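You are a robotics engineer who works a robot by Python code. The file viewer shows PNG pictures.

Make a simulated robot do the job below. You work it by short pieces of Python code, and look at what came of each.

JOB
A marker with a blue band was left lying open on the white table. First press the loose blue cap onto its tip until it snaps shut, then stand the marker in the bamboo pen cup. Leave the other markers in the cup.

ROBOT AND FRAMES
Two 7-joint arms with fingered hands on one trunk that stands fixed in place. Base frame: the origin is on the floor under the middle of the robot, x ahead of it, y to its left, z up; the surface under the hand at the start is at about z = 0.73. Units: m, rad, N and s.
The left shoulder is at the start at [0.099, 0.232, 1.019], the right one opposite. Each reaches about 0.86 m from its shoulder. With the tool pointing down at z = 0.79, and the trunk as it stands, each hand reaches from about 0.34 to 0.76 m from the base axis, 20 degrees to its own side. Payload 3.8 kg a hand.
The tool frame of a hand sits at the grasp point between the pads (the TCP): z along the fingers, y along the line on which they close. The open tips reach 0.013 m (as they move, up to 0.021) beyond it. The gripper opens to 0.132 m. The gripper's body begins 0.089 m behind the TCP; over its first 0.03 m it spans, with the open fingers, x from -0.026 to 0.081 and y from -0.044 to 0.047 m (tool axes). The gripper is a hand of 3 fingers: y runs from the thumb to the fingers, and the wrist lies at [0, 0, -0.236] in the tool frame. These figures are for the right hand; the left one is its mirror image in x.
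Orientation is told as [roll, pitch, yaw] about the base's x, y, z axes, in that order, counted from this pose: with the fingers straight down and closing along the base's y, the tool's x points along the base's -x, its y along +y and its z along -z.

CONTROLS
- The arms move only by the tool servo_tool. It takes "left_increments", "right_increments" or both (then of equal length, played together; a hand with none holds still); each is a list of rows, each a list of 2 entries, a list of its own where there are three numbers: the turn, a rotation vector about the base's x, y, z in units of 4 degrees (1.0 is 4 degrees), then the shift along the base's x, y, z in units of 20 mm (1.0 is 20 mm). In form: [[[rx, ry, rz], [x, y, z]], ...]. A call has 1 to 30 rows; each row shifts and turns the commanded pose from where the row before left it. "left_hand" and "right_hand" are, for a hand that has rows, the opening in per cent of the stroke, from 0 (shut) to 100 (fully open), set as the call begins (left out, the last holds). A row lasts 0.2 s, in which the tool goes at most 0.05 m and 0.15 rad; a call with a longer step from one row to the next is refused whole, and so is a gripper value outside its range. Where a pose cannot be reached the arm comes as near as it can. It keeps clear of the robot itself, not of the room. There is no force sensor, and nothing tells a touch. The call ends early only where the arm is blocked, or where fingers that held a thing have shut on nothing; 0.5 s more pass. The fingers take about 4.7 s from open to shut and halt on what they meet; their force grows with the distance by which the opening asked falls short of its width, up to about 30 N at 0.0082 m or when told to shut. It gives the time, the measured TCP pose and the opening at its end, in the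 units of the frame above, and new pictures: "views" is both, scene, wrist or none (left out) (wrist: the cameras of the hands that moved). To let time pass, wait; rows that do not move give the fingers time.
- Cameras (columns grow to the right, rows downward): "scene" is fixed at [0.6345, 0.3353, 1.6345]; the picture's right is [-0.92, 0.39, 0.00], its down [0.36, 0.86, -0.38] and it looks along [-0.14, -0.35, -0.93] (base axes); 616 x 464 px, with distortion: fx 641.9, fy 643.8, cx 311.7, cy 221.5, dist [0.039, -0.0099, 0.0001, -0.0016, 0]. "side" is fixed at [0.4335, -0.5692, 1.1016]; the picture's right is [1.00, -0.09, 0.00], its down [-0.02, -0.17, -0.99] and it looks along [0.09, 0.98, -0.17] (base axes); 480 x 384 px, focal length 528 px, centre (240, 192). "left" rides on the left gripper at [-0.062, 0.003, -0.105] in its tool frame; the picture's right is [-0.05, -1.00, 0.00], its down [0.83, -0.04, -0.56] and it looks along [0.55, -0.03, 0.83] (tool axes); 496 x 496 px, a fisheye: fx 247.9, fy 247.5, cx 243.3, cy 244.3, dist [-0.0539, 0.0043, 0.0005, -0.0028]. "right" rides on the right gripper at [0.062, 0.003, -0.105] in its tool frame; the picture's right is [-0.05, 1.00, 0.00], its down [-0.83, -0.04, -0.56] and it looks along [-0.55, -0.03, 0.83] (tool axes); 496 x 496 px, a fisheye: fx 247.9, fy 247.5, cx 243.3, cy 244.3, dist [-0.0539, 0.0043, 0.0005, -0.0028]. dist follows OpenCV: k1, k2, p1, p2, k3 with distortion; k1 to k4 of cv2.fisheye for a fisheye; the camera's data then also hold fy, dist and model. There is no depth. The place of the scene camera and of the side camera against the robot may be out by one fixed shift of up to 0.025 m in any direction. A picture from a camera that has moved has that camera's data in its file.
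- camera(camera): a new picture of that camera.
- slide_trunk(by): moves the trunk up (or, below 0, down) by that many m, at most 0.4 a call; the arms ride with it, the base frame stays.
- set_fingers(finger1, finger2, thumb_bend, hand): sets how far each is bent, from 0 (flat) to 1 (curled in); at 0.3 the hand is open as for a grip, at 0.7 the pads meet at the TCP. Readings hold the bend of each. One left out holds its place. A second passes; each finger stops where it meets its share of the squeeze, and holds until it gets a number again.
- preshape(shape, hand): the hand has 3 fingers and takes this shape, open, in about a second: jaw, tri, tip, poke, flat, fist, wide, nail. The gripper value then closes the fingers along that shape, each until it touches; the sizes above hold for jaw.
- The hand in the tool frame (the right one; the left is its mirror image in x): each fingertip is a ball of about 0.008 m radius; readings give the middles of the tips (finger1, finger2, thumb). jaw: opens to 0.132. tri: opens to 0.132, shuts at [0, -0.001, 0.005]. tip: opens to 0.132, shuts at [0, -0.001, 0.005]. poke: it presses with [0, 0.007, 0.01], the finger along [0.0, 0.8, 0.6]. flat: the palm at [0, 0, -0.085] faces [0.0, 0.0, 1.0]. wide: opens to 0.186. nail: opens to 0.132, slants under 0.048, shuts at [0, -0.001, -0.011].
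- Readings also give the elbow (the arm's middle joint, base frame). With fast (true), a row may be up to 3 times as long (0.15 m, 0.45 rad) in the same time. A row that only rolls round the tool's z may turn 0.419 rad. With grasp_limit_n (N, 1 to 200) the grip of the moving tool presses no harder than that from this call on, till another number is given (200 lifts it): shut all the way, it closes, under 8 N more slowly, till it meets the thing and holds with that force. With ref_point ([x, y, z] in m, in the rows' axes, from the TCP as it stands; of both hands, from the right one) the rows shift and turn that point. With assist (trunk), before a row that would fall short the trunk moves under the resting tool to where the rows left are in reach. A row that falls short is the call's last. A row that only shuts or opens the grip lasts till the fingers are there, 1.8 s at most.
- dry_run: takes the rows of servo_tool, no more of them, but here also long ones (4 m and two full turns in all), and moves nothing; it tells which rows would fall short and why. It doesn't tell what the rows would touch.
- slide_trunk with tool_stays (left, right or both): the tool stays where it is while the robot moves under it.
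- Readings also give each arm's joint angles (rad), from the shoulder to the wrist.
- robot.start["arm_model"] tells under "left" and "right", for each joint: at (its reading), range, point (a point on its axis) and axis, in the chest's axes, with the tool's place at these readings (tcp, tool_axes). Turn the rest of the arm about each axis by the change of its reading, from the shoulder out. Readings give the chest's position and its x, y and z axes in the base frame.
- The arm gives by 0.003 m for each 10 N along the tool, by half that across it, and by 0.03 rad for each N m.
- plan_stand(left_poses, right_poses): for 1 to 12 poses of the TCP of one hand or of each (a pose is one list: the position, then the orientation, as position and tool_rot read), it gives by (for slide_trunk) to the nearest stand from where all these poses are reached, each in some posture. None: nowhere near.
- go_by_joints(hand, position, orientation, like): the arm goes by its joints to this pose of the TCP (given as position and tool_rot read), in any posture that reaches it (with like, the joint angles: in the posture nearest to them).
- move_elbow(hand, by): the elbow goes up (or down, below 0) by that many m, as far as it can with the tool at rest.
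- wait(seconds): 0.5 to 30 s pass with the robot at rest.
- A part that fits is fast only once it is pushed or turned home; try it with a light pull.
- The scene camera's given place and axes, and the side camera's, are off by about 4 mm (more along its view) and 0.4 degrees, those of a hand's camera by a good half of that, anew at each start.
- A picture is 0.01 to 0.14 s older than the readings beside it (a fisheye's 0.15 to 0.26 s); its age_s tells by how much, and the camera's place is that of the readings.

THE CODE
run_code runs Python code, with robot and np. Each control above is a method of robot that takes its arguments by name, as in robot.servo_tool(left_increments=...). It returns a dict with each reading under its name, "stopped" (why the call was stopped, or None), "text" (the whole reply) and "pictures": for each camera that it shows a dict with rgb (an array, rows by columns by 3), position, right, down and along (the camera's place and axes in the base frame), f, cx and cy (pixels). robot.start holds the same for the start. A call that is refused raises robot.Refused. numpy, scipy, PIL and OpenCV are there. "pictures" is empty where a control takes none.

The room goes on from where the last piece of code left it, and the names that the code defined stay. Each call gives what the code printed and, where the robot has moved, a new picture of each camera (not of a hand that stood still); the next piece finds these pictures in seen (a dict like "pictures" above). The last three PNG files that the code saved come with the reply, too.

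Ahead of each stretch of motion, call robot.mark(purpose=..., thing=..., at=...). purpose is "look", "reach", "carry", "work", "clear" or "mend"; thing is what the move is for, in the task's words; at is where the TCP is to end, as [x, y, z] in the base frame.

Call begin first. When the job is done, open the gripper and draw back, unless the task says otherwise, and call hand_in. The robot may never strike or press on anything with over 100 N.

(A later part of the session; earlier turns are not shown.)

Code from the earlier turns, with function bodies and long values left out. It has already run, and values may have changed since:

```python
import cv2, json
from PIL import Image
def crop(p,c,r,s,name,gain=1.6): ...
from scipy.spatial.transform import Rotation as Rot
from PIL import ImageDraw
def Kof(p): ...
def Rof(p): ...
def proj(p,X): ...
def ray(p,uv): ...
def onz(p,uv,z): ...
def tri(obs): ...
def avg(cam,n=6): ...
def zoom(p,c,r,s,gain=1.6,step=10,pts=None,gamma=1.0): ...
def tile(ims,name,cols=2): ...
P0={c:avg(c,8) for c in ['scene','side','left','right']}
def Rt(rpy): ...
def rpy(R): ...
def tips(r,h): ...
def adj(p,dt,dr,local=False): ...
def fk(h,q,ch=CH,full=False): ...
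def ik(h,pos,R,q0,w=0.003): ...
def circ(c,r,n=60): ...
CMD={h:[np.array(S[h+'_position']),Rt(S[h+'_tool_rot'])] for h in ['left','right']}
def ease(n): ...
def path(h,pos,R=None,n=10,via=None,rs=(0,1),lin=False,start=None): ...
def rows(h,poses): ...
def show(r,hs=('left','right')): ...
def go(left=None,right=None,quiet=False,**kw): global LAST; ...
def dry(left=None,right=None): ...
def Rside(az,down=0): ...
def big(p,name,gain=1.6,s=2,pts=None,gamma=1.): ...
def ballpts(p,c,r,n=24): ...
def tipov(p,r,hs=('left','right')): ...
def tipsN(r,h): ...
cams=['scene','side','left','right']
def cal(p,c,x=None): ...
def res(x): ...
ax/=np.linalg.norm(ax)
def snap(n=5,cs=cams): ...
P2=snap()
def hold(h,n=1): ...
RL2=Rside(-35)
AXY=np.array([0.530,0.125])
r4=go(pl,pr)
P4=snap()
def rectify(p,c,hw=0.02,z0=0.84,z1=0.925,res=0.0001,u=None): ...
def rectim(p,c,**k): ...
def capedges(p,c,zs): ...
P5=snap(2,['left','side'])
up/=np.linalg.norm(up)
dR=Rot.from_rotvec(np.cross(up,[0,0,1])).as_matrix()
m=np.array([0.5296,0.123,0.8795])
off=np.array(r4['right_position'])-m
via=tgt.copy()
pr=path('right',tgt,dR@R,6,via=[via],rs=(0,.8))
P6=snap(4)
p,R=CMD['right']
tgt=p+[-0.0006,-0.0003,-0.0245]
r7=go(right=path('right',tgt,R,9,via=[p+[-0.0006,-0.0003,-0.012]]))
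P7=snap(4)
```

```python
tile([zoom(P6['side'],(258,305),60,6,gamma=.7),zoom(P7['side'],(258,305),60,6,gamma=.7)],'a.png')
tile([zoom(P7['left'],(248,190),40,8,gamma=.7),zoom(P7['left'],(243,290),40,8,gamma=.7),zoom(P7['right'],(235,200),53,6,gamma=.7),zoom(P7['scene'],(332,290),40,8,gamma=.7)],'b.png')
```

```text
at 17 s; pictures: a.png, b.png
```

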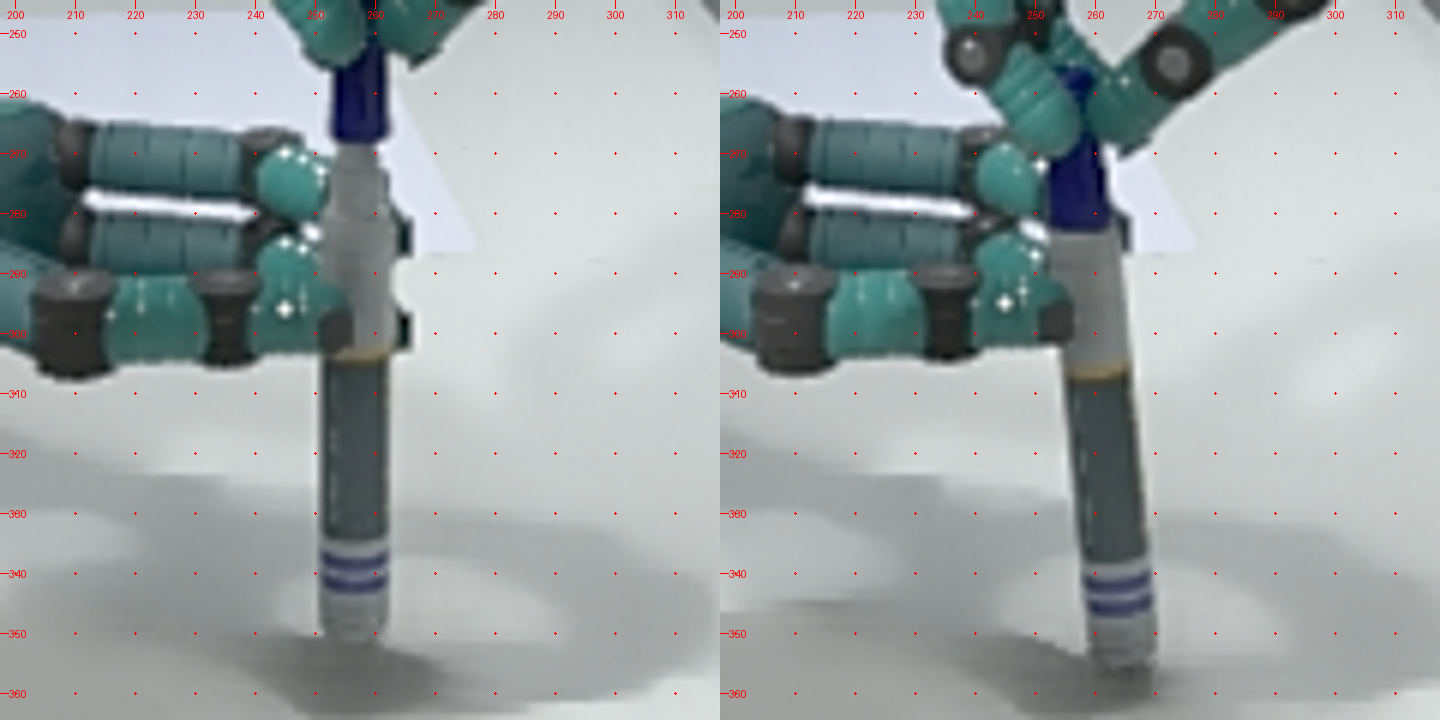

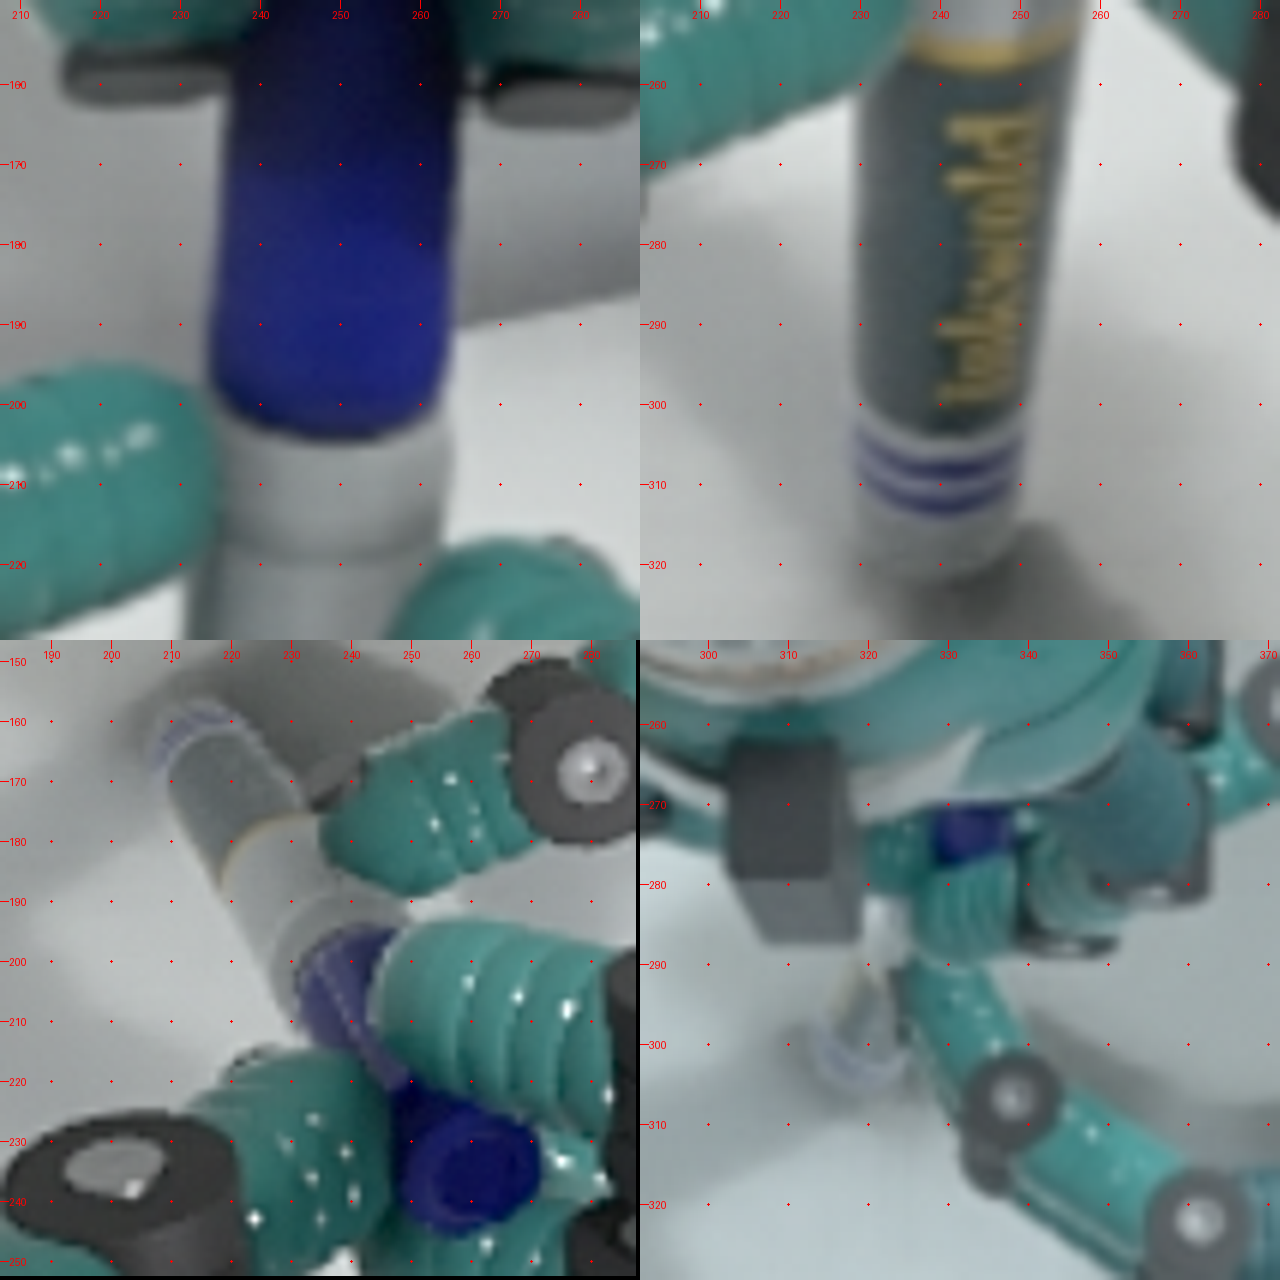

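```python
P7=snap(10)
o={'top':{'side':(256.3,257.5),'right':(260.2,234.5),'left':(252,124.5)},
'mouth':{'side':(257.5,281),'left':(248.7,198),'right':(241.5,204)},
'yellow':{'side':(260,305),'left':(243.8,251),'right':(228,185)},
'band':{'side':(263.9,341.5),'left':(239.7,304.3),'right':(215.5,165.5),'scene':(319,297.5)}}
M7={}
for k,v in o.items():
    M7[k],e=tri([(P7[c],uv) for c,uv in v.items()]);print(k,M7[k],e, tri([(P7[c],v[c]) for c in ('left','right')])[0], tri([(P7[c],v[c]) for c in ('left','side')])[0])
def intool(r,h,X): return Rt(r[h+'_tool_rot']).T@(X-np.array(r[h+'_position']))
for k in M7: print(k,'L',intool(r7,'left',M7[k]),'R',intool(r7,'right',M7[k]))
def rad(s,cap): 
    if s<0.092:return 0.00835
    if s<0.1026:return np.interp(s,[0.092,0.1026],[0.00835,0.0072])
    return np.interp(s,[0.1026,0.138],[0.0073,0.0061]) if cap else np.interp(s,[0.1026,0.1146,0.1247,0.131],[0.0057,0.0053,0.0024,0.001])
def unroll(p,Y,a,cap,s0=0.0,s1=0.145):
    d=p['position']-Y;d-=a*(d@a);d/=np.linalg.norm(d);e=np.cross(a,d)
    ss=np.arange(s0,s1,0.0001);th=np.linspace(-1.0,1.0,120);rr=np.array([rad(s,cap) for s in ss])
    X=Y+(ss-0.0692)[None,:,None]*a+rr[None,:,None]*(np.cos(th)[:,None,None]*d+np.sin(th)[:,None,None]*e)
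    uv=proj(p,X.reshape(-1,3)).reshape(len(th),len(ss),2).astype(np.float32)
    im=cv2.remap(p['rgb'].astype(np.float32),uv[...,0],uv[...,1],cv2.INTER_CUBIC)
    I=Image.fromarray((np.clip(im*1.6/255,0,1)**.7*255).astype(np.uint8));dd=ImageDraw.Draw(I)
    for s in np.arange(s0,s1,0.005): dd.line([(s-s0)*1e4,0,(s-s0)*1e4,8],fill='red');dd.text(((s-s0)*1e4-6,8),'%d'%round(s*1000),fill='red')
    return I
Y7=tri([(P7[c],o['yellow'][c]) for c in ('left','side')])[0]
a7=M7['top']-M7['band'];a7/=np.linalg.norm(a7);print(a7)
def onray(p,uv,X): o_,d=ray(p,uv);return o_+d*((X-o_)@d)
Y4=np.array([0.5318,0.1235,0.8095]);z1=np.array([0,0,1.])
tile([unroll(P4['left'],Y4,z1,True),unroll(P7['left'],onray(P7['left'],o['yellow']['left'],Y7),a7,True),unroll(P4['side'],Y4,z1,False),unroll(P7['side'],Y7,a7,True),unroll(P2['left'],np.array([0.5875,0.2455,0.739]),ax,True)],'a.png',1)
```

```text
top [0.53   0.1246 0.8752] [array([-0.63, -0.9 ]), array([-2.2 , -0.03]), array([0.  , 2.02])] [0.5293 0.125  0.8761] [0.531  0.1235 0.8751]
mouth [0.5322 0.1227 0.8397] [array([-0.28,  0.75]), array([-1.08, -2.18]), array([ 0.49, -0.14])] [0.5321 0.1227 0.8388] [0.5319 0.1229 0.8398]
yellow [0.5359 0.1207 0.805 ] [array([-0.11,  1.14]), array([-0.91, -2.84]), array([1.55, 0.12])] [0.5364 0.1203 0.8028] [0.5351 0.1215 0.8052]
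band [0.5417 0.1164 0.7522] [array([0.28, 1.54]), array([-0.51, -3.51]), array([0.88, 0.49]), array([1.36, 0.11])] [0.5421 0.1161 0.7481] [0.5402 0.1181 0.7527]
top L [-0.053  -0.0006  0.0041] R [ 0.0002  0.0089 -0.004 ]
mouth L [-0.0175 -0.0008  0.0069] R [0.0007 0.0012 0.0308]
yellow L [ 0.0172 -0.0003  0.011 ] R [ 0.0006 -0.0078  0.0646]
band L [ 0.07   -0.0003  0.0183] R [ 0.0016 -0.0223  0.1159]
[-0.0942  0.0666  0.9933]
at 17 s; pictures: a.png
```

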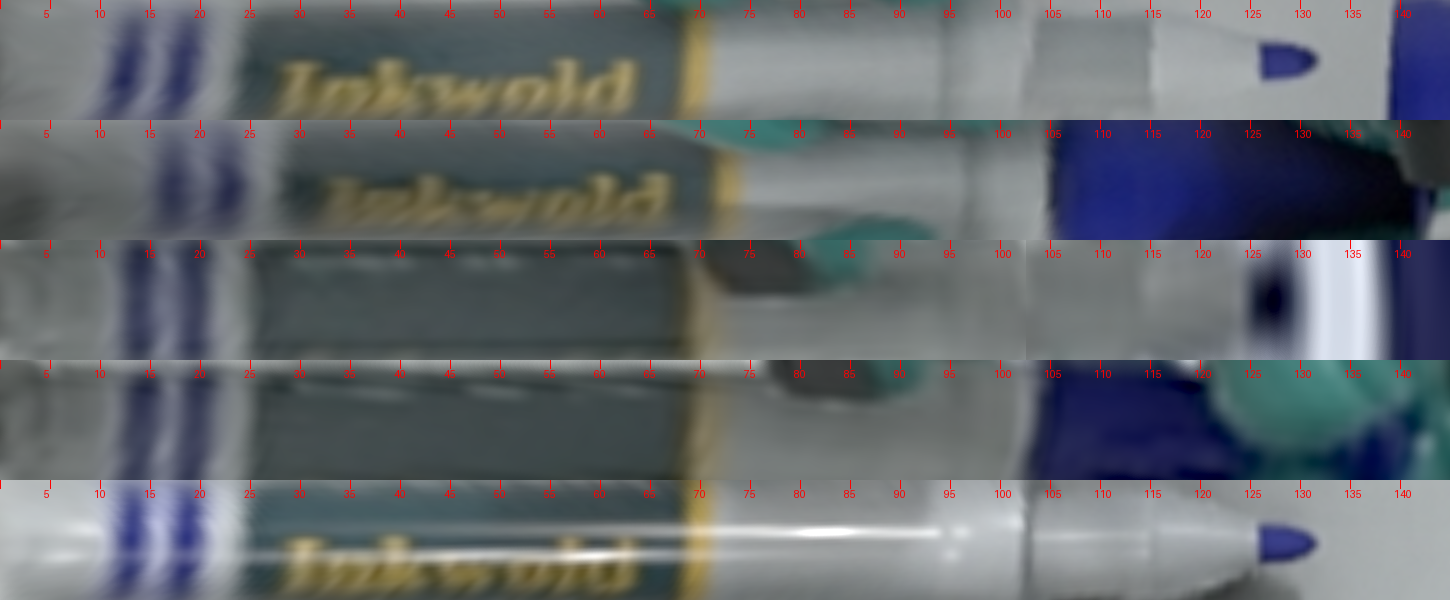

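```python
pLn=CMD['left'][0]+0.0047*RL2[:,2]+[0,0,0.003]
robot.mark(purpose='mend',thing='marker with the blue band, slipped in the left fingers during the press',at=[float(a) for a in pLn])
r8=go(right=hold('right'),grasp_limit_n=5);show(r8,['left'])
P8=snap(4)
def look(PP,name='a.png'):
    tile([zoom(PP['left'],(248,220),110,3,gamma=.7),zoom(PP['side'],(258,305),55,6,gamma=.7),zoom(PP['right'],(240,205),55,6,gamma=.7)],name,3)
look(P8)
```

```text
t 18.1 stopped None chest [0.0556, 0.0002, 1.0038]
right [0.5384, 0.1204, 0.8685] [0.139, 0.009, 1.137] err [ 0.     -0.0018 -0.0003] [-0.0011 -0.0061  0.0022] w 0.0028 
   tips [[0.011, 0.0091, 0.0059], [-0.0113, 0.0066, 0.0038], [-0.0005, -0.0059, 0.0018]] [0.69, 0.71, 0.71] 
   q [2.307, 0.295, -1.257, 0.878, 1.787, -1.721, -1.592] elbow [0.4092, -0.1396, 1.0608]
t 18.1 stopped None chest [0.0556, 0.0002, 1.0038]
left [0.5267, 0.1266, 0.8208] [-0.917, -1.564, 0.308] err [ 0.0004 -0.001  -0.0002] [-0.0021  0.0065  0.0019] w 0.0132 
   tips [[-0.0124, 0.0145, 0.0055], [0.0117, 0.011, 0.004], [0.0, -0.013, 0.0029]] [0.67, 0.68, 0.66] 
   q [0.468, 0.71, -0.162, 2.314, -2.738, 0.401, -1.307] elbow [0.1064, 0.4334, 0.7318]
at 18 s; pictures: scene, left, side, a.png
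```

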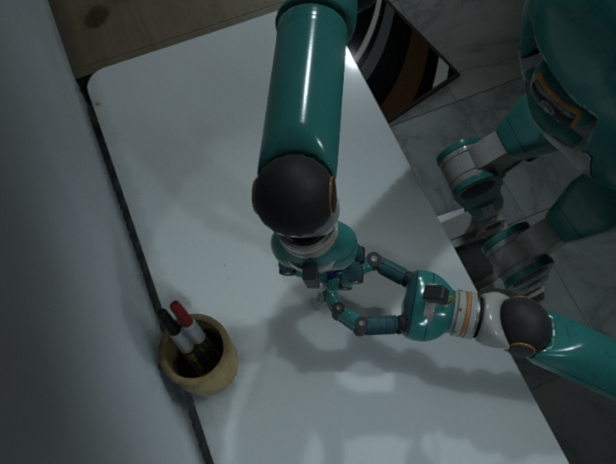

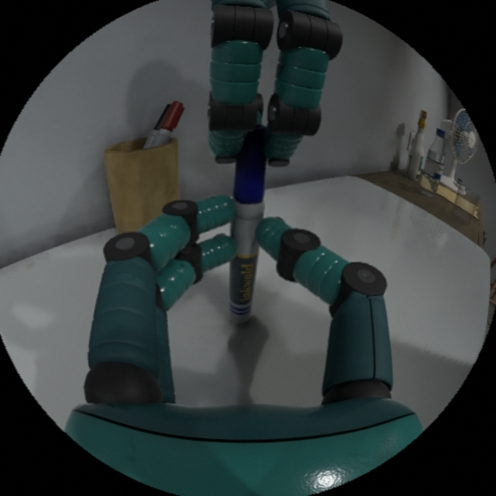

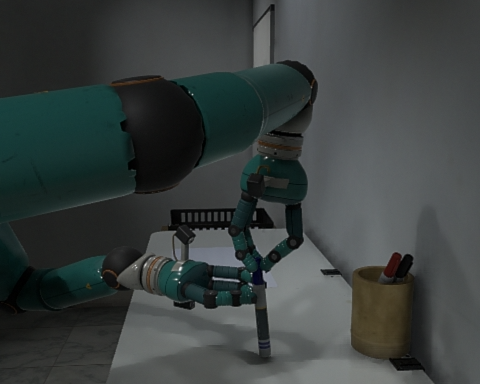

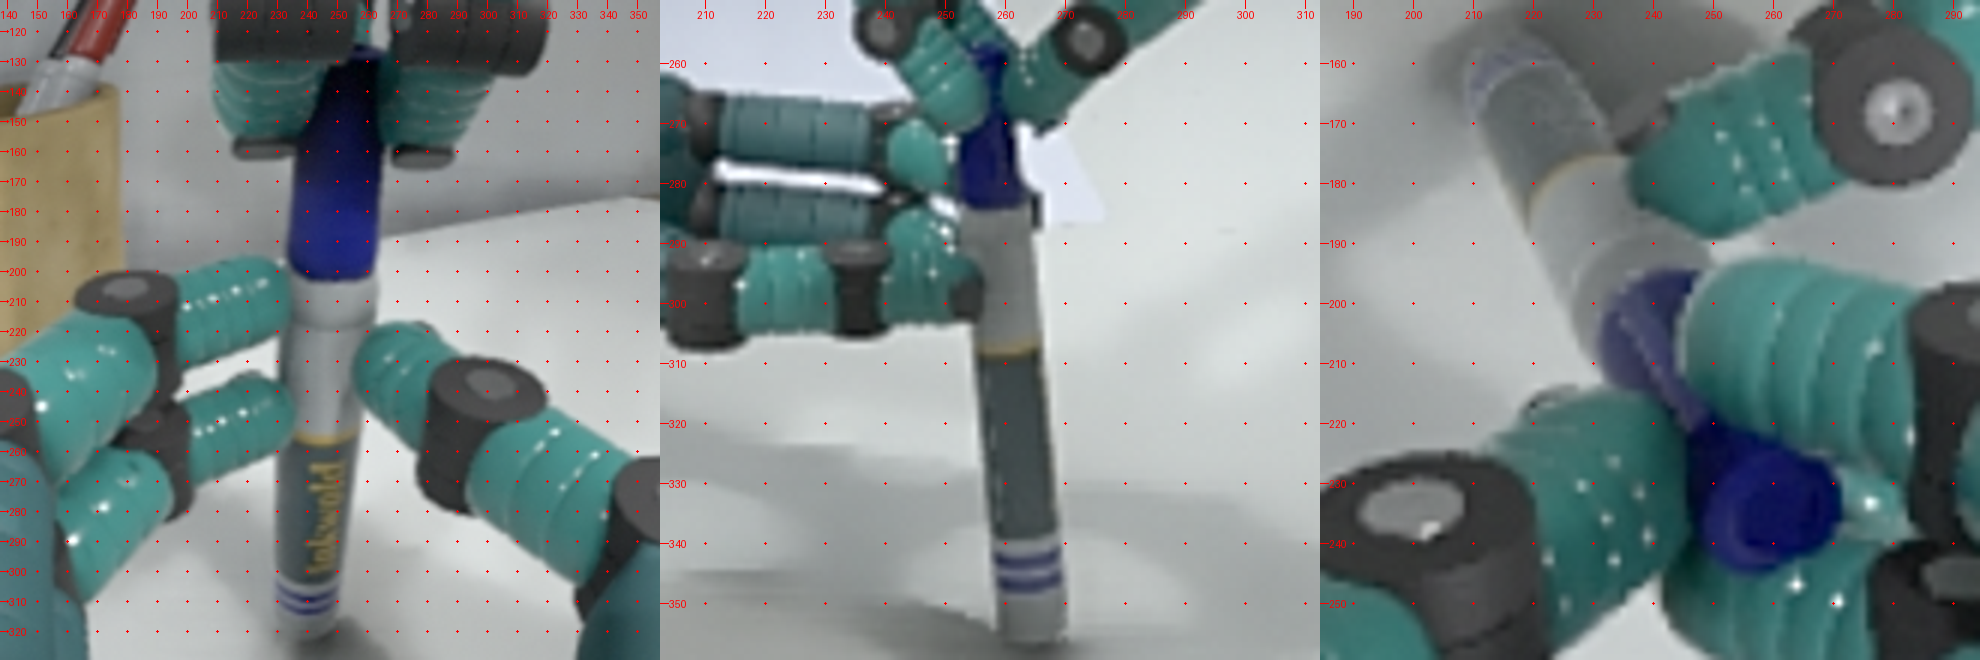

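```python
r9=go(left=hold('left',1)+path('left',pLn,RL2,3),left_hand=16)
P9=snap(6);look(P9)
```

```text
t 19.9 stopped None chest [0.0556, 0.0002, 1.0041]
left [0.5311, 0.1251, 0.8228] [-1.13, -1.568, 0.52] err [ 0.0009  0.0002 -0.0012] [-0.0014  0.0024  0.0009] w 0.02 
   tips [[-0.0131, 0.018, 0.0056], [0.0115, 0.0162, 0.0041], [0.0004, -0.0167, 0.0032]] [0.64, 0.65, 0.64] 
   q [0.482, 0.66, -0.14, 2.309, -2.662, 0.435, -1.41] elbow [0.1091, 0.4198, 0.7227]
at 20 s; pictures: scene, left, side, a.png
```

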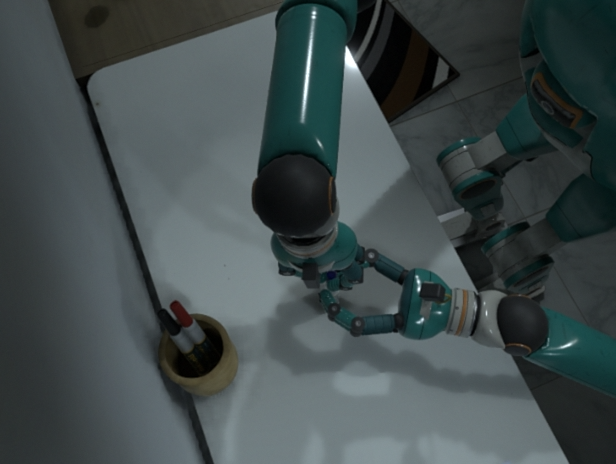

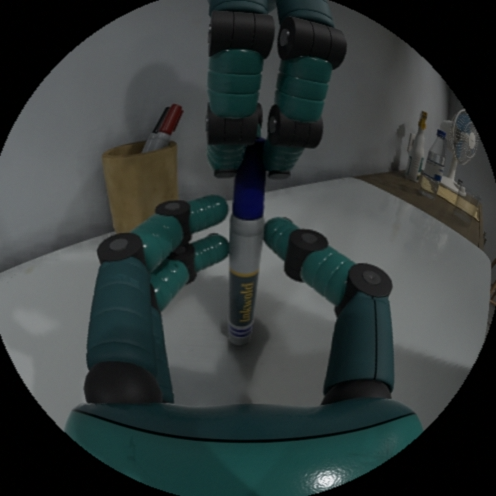

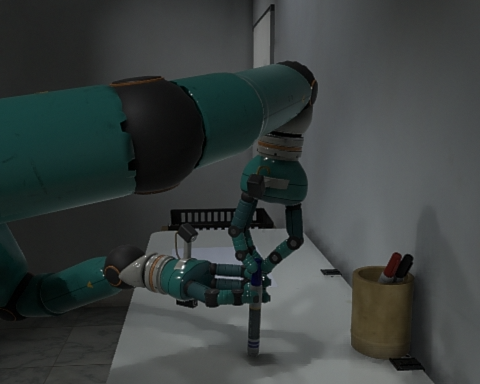

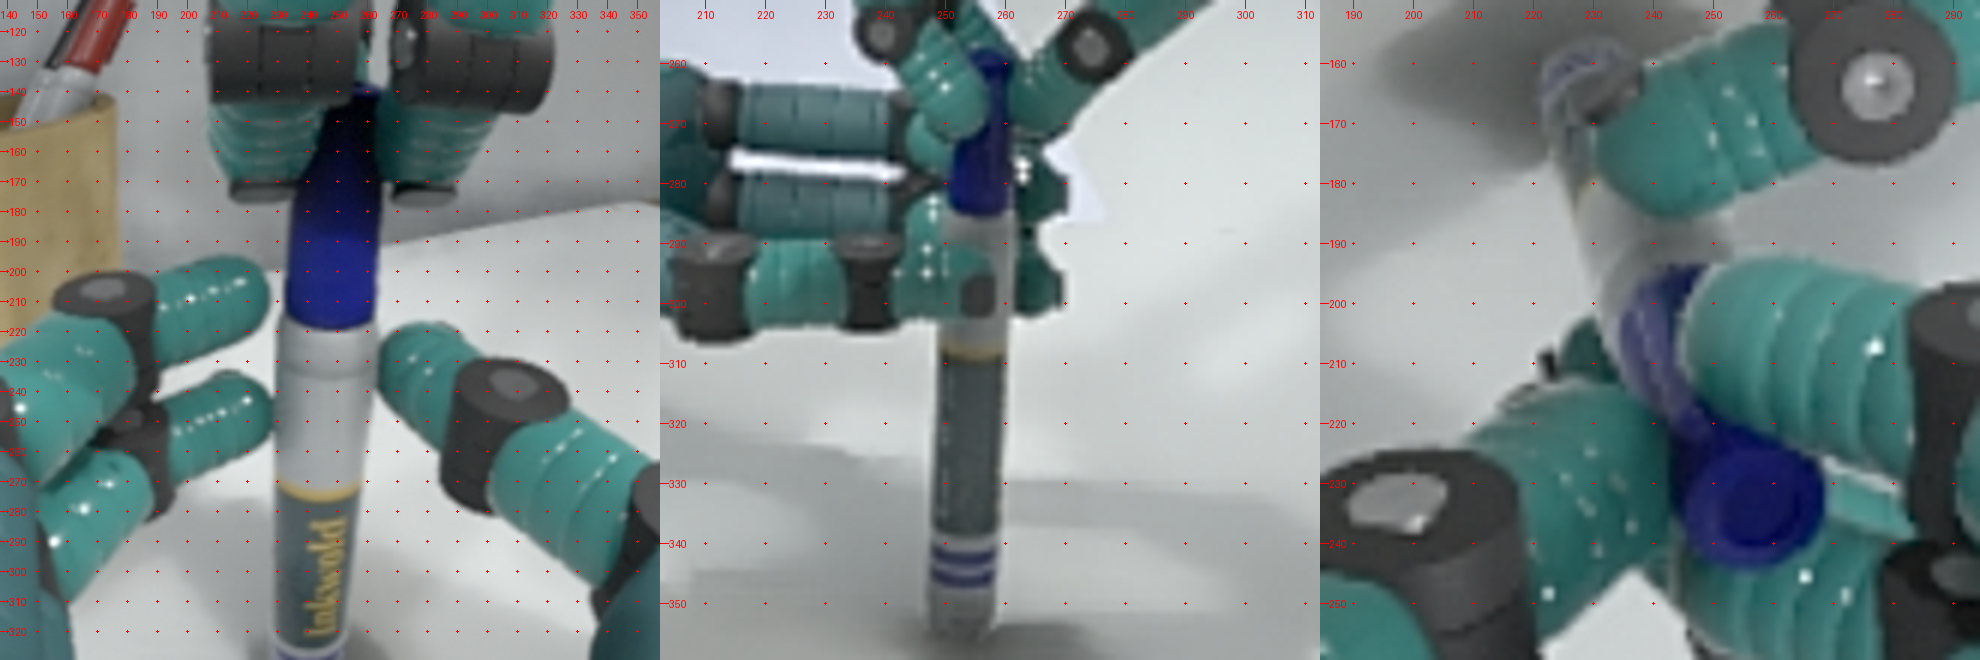

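```python
pLn2=pLn-0.0042*RL2[:,2]
robot.mark(purpose='mend',thing='marker with the blue band, gripped anew on its centre line',at=[float(a) for a in pLn2])
r10=go(left=path('left',pLn2,RL2,2),quiet=True)
r10=go(left=hold('left',1),left_hand=0,grasp_limit_n=12);show(r10,['right'])
P10=snap(6);look(P10)
```

```text
t 21.6 stopped None chest [0.0556, 0.0002, 1.0038]
left [0.528, 0.1266, 0.8241] [-1.019, -1.565, 0.409] err [ 0.0013 -0.0007  0.0001] [-0.0023  0.0053  0.0009] w 0.0147 
   tips [[-0.0122, 0.0144, 0.0052], [0.0123, 0.0135, 0.004], [0.0001, -0.0141, 0.0029]] [0.66, 0.67, 0.66] 
   q [0.464, 0.634, -0.115, 2.318, -2.606, 0.449, -1.48] elbow [0.1011, 0.4179, 0.7182]
t 21.6 stopped None chest [0.0556, 0.0002, 1.0038]
right [0.5381, 0.1225, 0.8674] [0.143, 0.009, 1.136] err [-0.0003  0.0003 -0.0014] [ 0.0006 -0.0024  0.0012] w 0.0027 
   tips [[0.011, 0.0091, 0.0059], [-0.0117, 0.0071, 0.0047], [-0.0001, -0.0078, 0.0026]] [0.69, 0.7, 0.7] 
   q [2.306, 0.295, -1.257, 0.88, 1.787, -1.719, -1.593] elbow [0.4092, -0.1396, 1.0608]
at 22 s; pictures: scene, left, side, a.png
```

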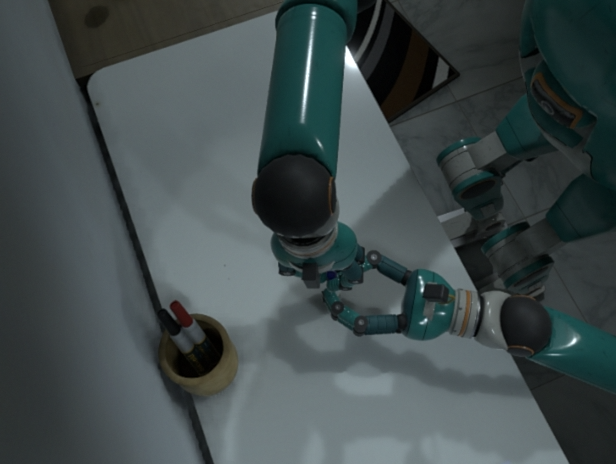

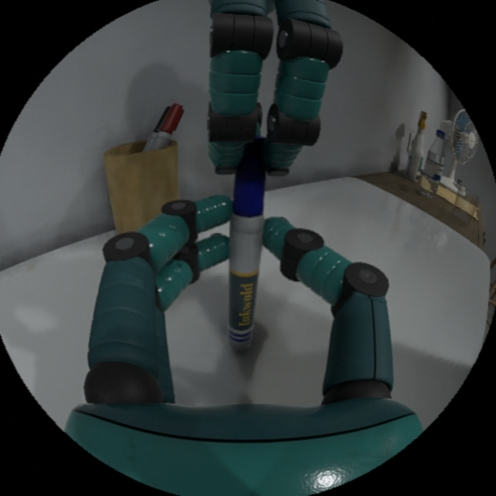

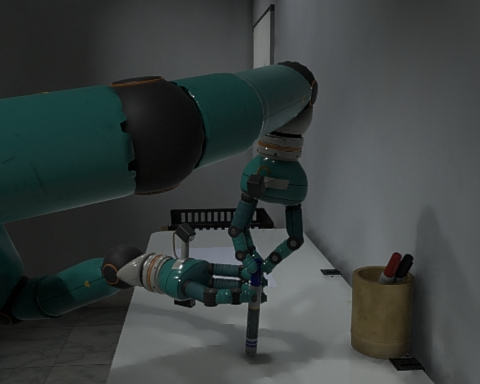

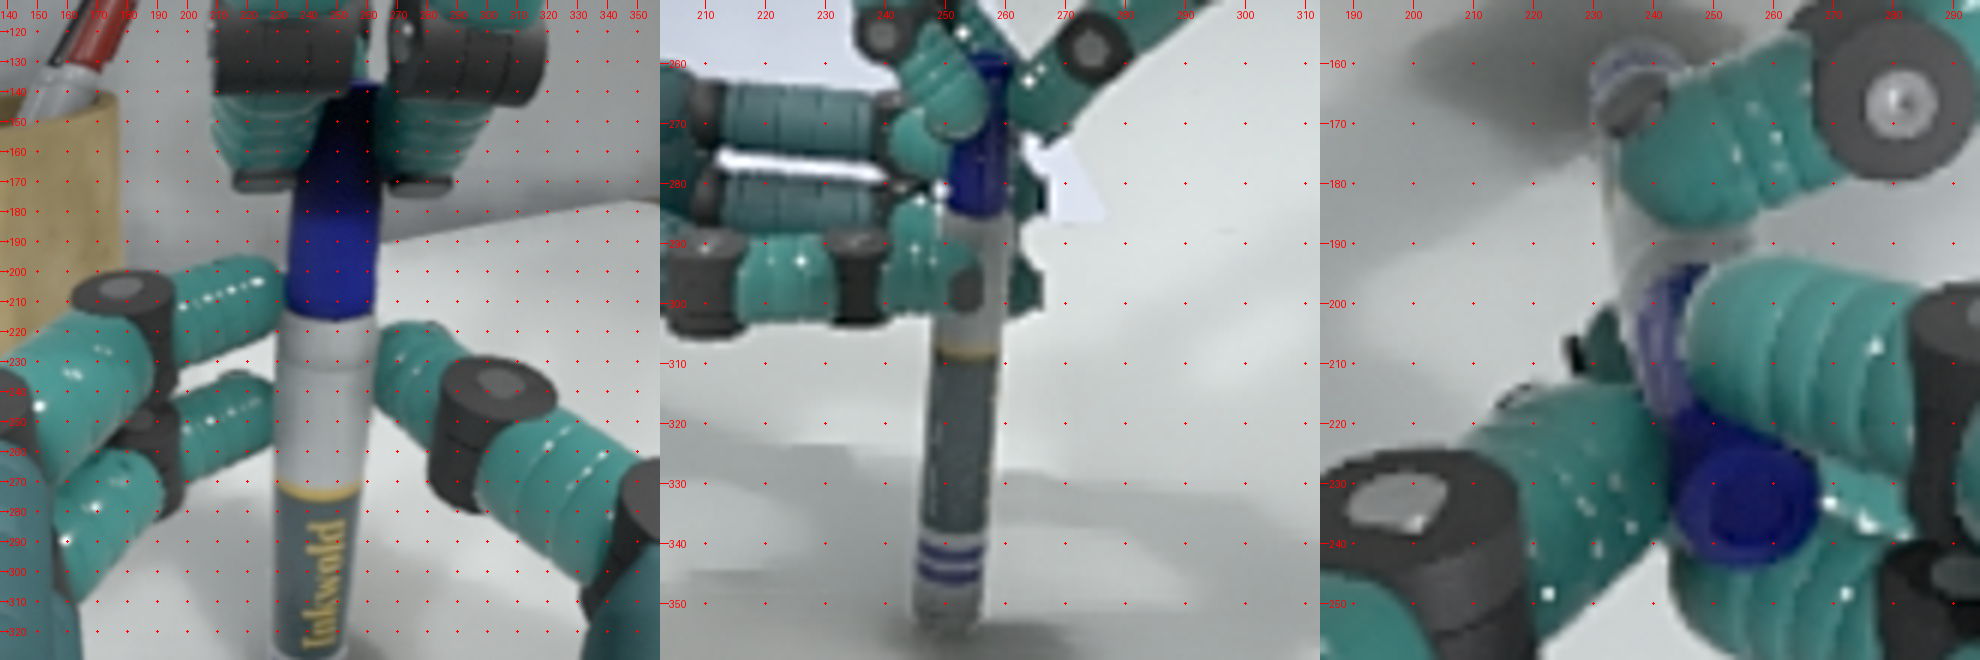

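```python
a10=np.array([0.075*0.819,-0.075*0.574,1]);a10/=np.linalg.norm(a10)
tgt=CMD['right'][0]+0.003*a10
robot.mark(purpose='work',thing='blue cap, tried with a light pull',at=[float(a) for a in tgt])
r11=go(right=path('right',tgt,None,3));show(r11,['left'])
P11=snap(8);look(P11)
tile([zoom(PP['left'],(248,215),66,5,gamma=.7) for PP in (P9,P10,P11)]+[zoom(PP['side'],(256,305),55,6,gamma=.7) for PP in (P9,P10,P11)],'b.png',3)
def shift(A,B,box):
    x0,y0,x1,y1=box;a=A['rgb'].mean(2).astype(np.float32);b=B['rgb'].mean(2).astype(np.float32)
    Wm=np.array([[1,0,x0],[0,1,y0]],np.float32)
    cc_,Wm=cv2.findTransformECC(a[y0:y1,x0:x1],b,Wm,cv2.MOTION_TRANSLATION,(3,200,1e-6),None,1);return np.round(Wm[:,2]-[x0,y0],2),round(cc_,3)
for n,c,b in [('seam','left',(234,205,262,224)),('yellow','left',(228,264,260,282)),('nail','left',(212,163,234,178)),('cup','left',(150,100,190,150)),('s band','side',(244,336,258,350)),('s rknuckle','side',(268,250,282,265)),('s lknuckle','side',(198,284,220,310)),('s rpalm','side',(230,130,300,175))]:print(n,shift(P10[c],P11[c],b))
```

```text
t 22.7 stopped None chest [0.0556, 0.0002, 1.0038]
right [0.5378, 0.1217, 0.8697] [0.141, 0.009, 1.136] err [-0.0008 -0.0003 -0.0021] [-0.0002 -0.0043  0.0012] w 0.0021 
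   tips [[0.011, 0.0091, 0.0059], [-0.0118, 0.0083, 0.0039], [-0.0001, -0.0078, 0.0026]] [0.69, 0.7, 0.7] 
   q [2.307, 0.295, -1.255, 0.876, 1.787, -1.723, -1.593] elbow [0.4068, -0.1387, 1.061]
t 22.7 stopped None chest [0.0556, 0.0002, 1.0038]
left [0.5252, 0.1259, 0.8242] [-1.297, -1.566, 0.689] err [-0.0015 -0.0014  0.0002] [-0.003   0.0037  0.0029] w 0.0142 
   tips [[-0.0122, 0.0144, 0.0052], [0.0126, 0.0142, 0.0053], [-0.0001, -0.0144, 0.0043]] [0.66, 0.66, 0.66] 
   q [0.464, 0.634, -0.113, 2.32, -2.606, 0.449, -1.48] elbow [0.1011, 0.4179, 0.7182]
seam (array([-0.56, -0.25]), 0.998)
yellow (array([-0.43, -0.15]), 0.999)
nail (array([-0.29, -0.75]), 0.992)
cup (array([-0.07,  1.04]), 0.998)
s band (array([ 0.85, -0.62]), 0.982)
s rknuckle (array([-0.15, -1.15]), 0.994)
s lknuckle (array([ 0.17, -0.59]), 0.992)
s rpalm (array([-0.02, -1.06]), 0.972)
at 23 s; pictures: scene, left, side, a.png, b.png
```

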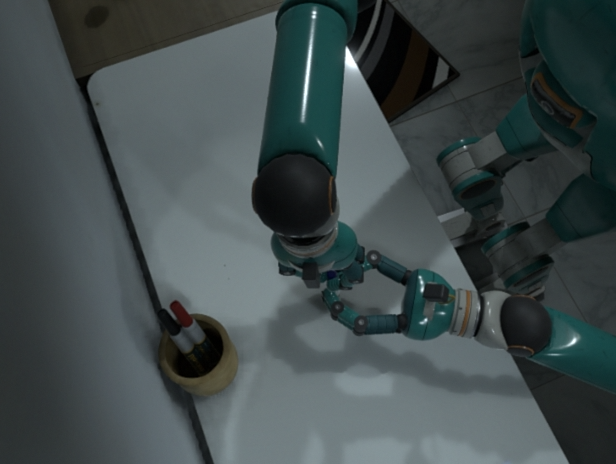

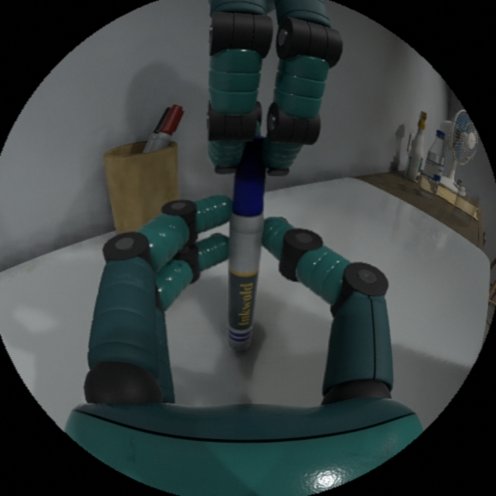

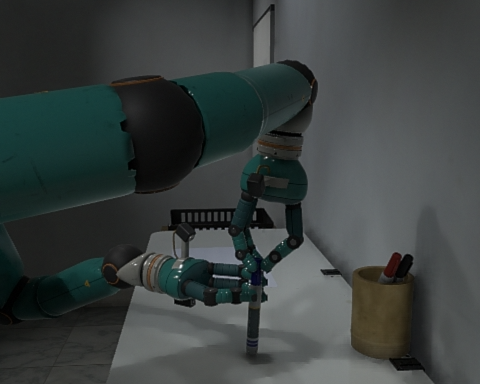

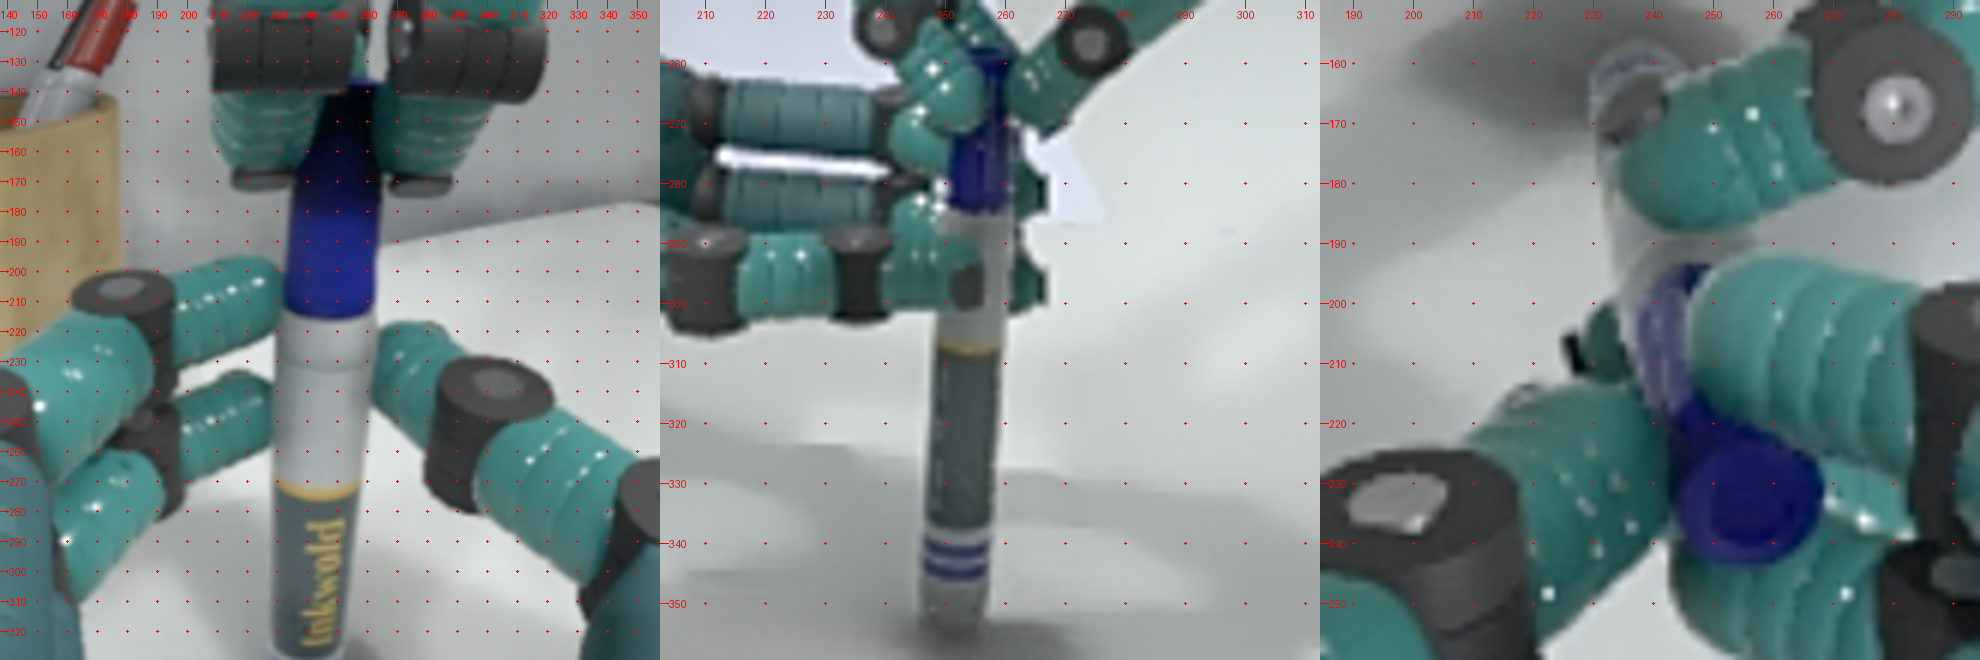

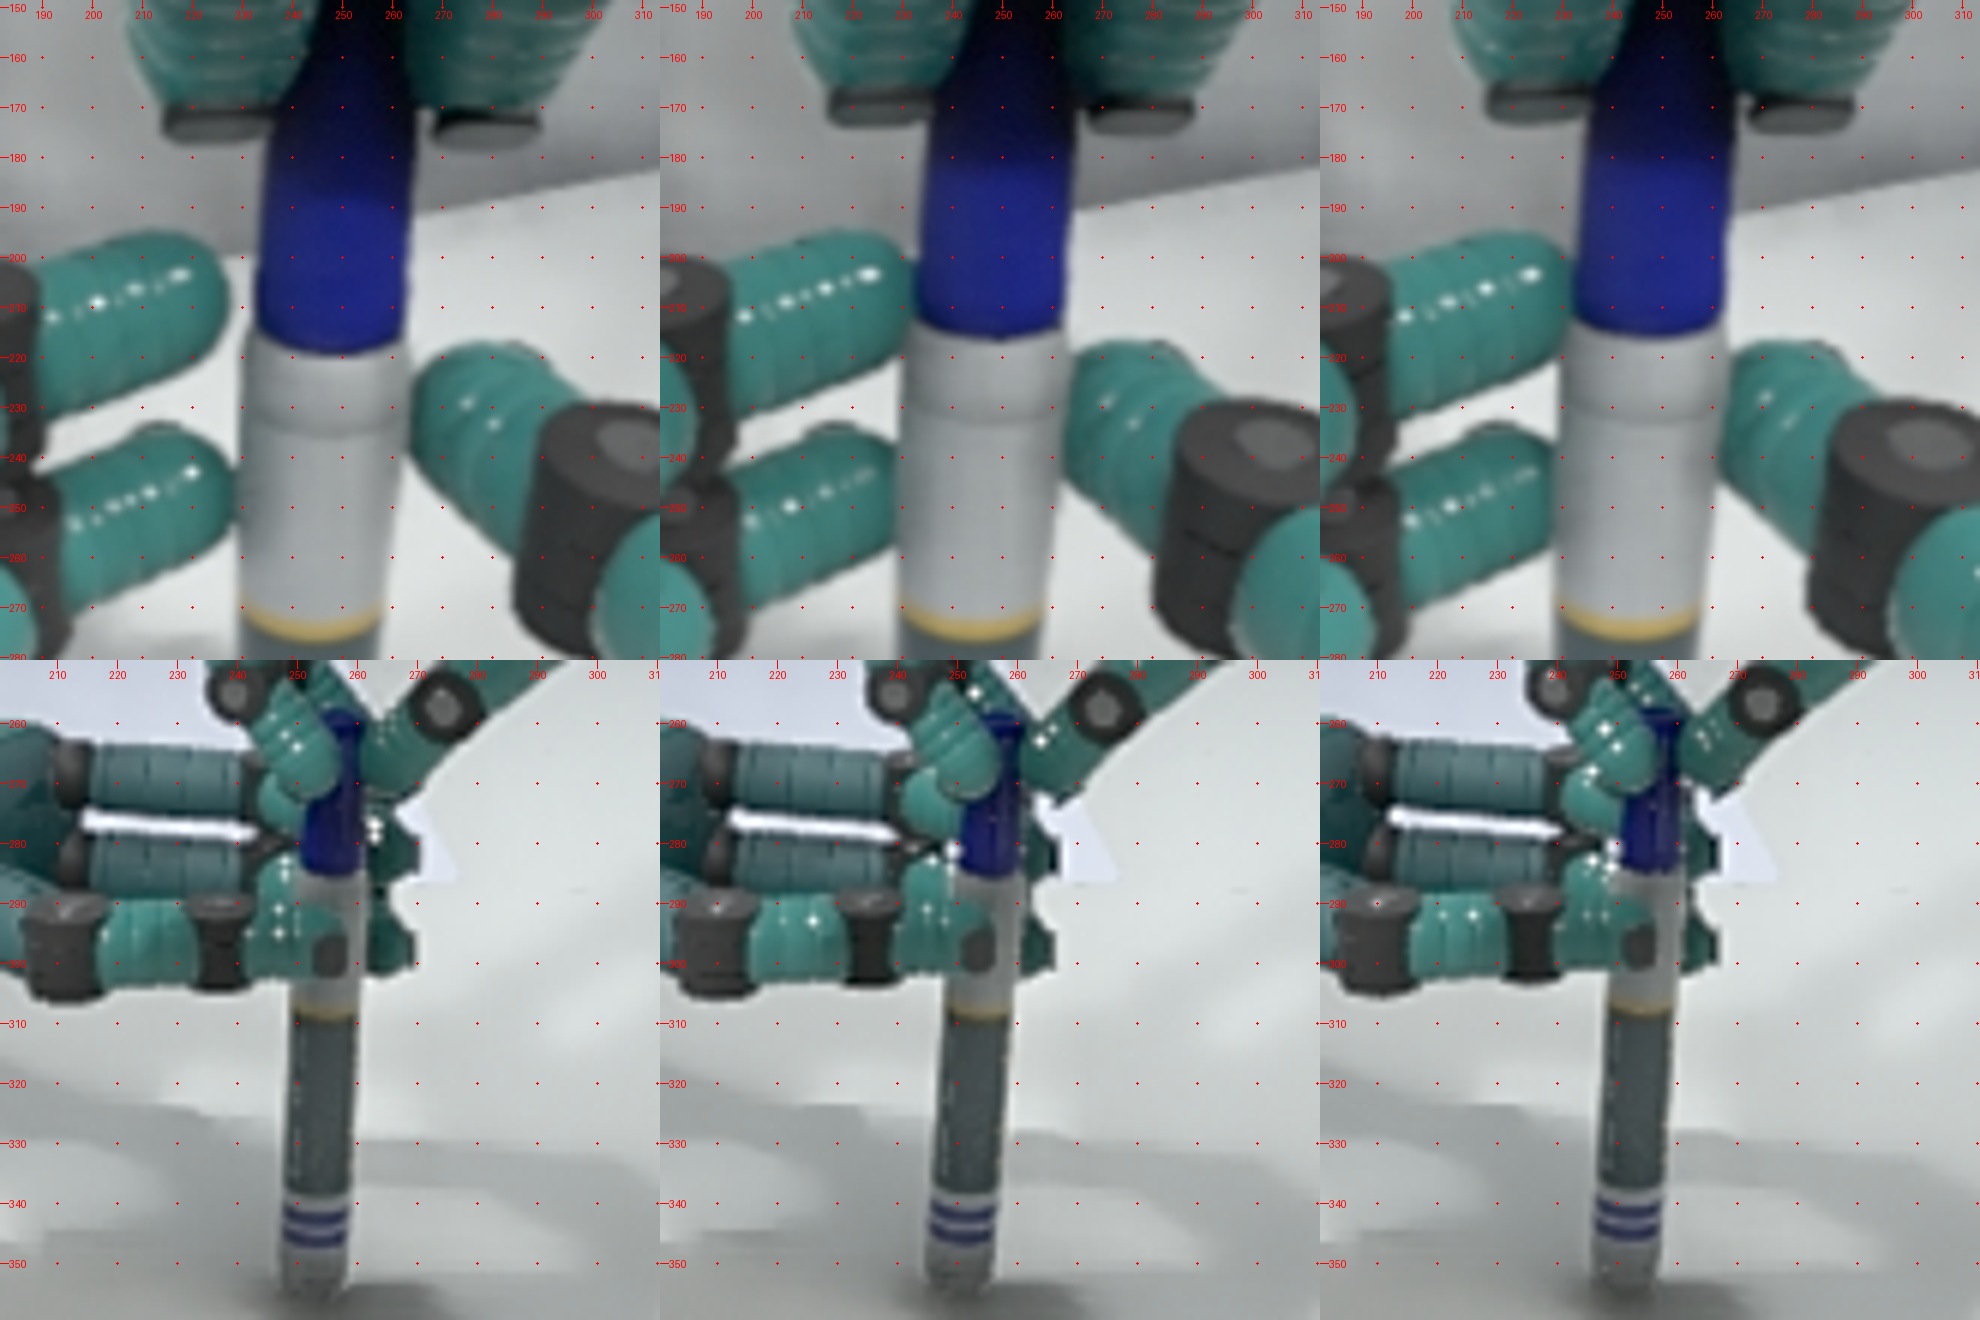

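```python
C0={c:cal(P0[c],c) for c in cams}
sc=cal(avg('scene',16),'scene')
tile([zoom(sc,(197,345),50,8,gain=1.8,gamma=.5),zoom(P11['side'],(385,275),40,10,gamma=.6),zoom(P11['left'],(148,135),50,8,gamma=.6),zoom(P4['right'],(85,265),50,8,gamma=.5)],'a.png')
```

```text
at 23 s; pictures: a.png
```

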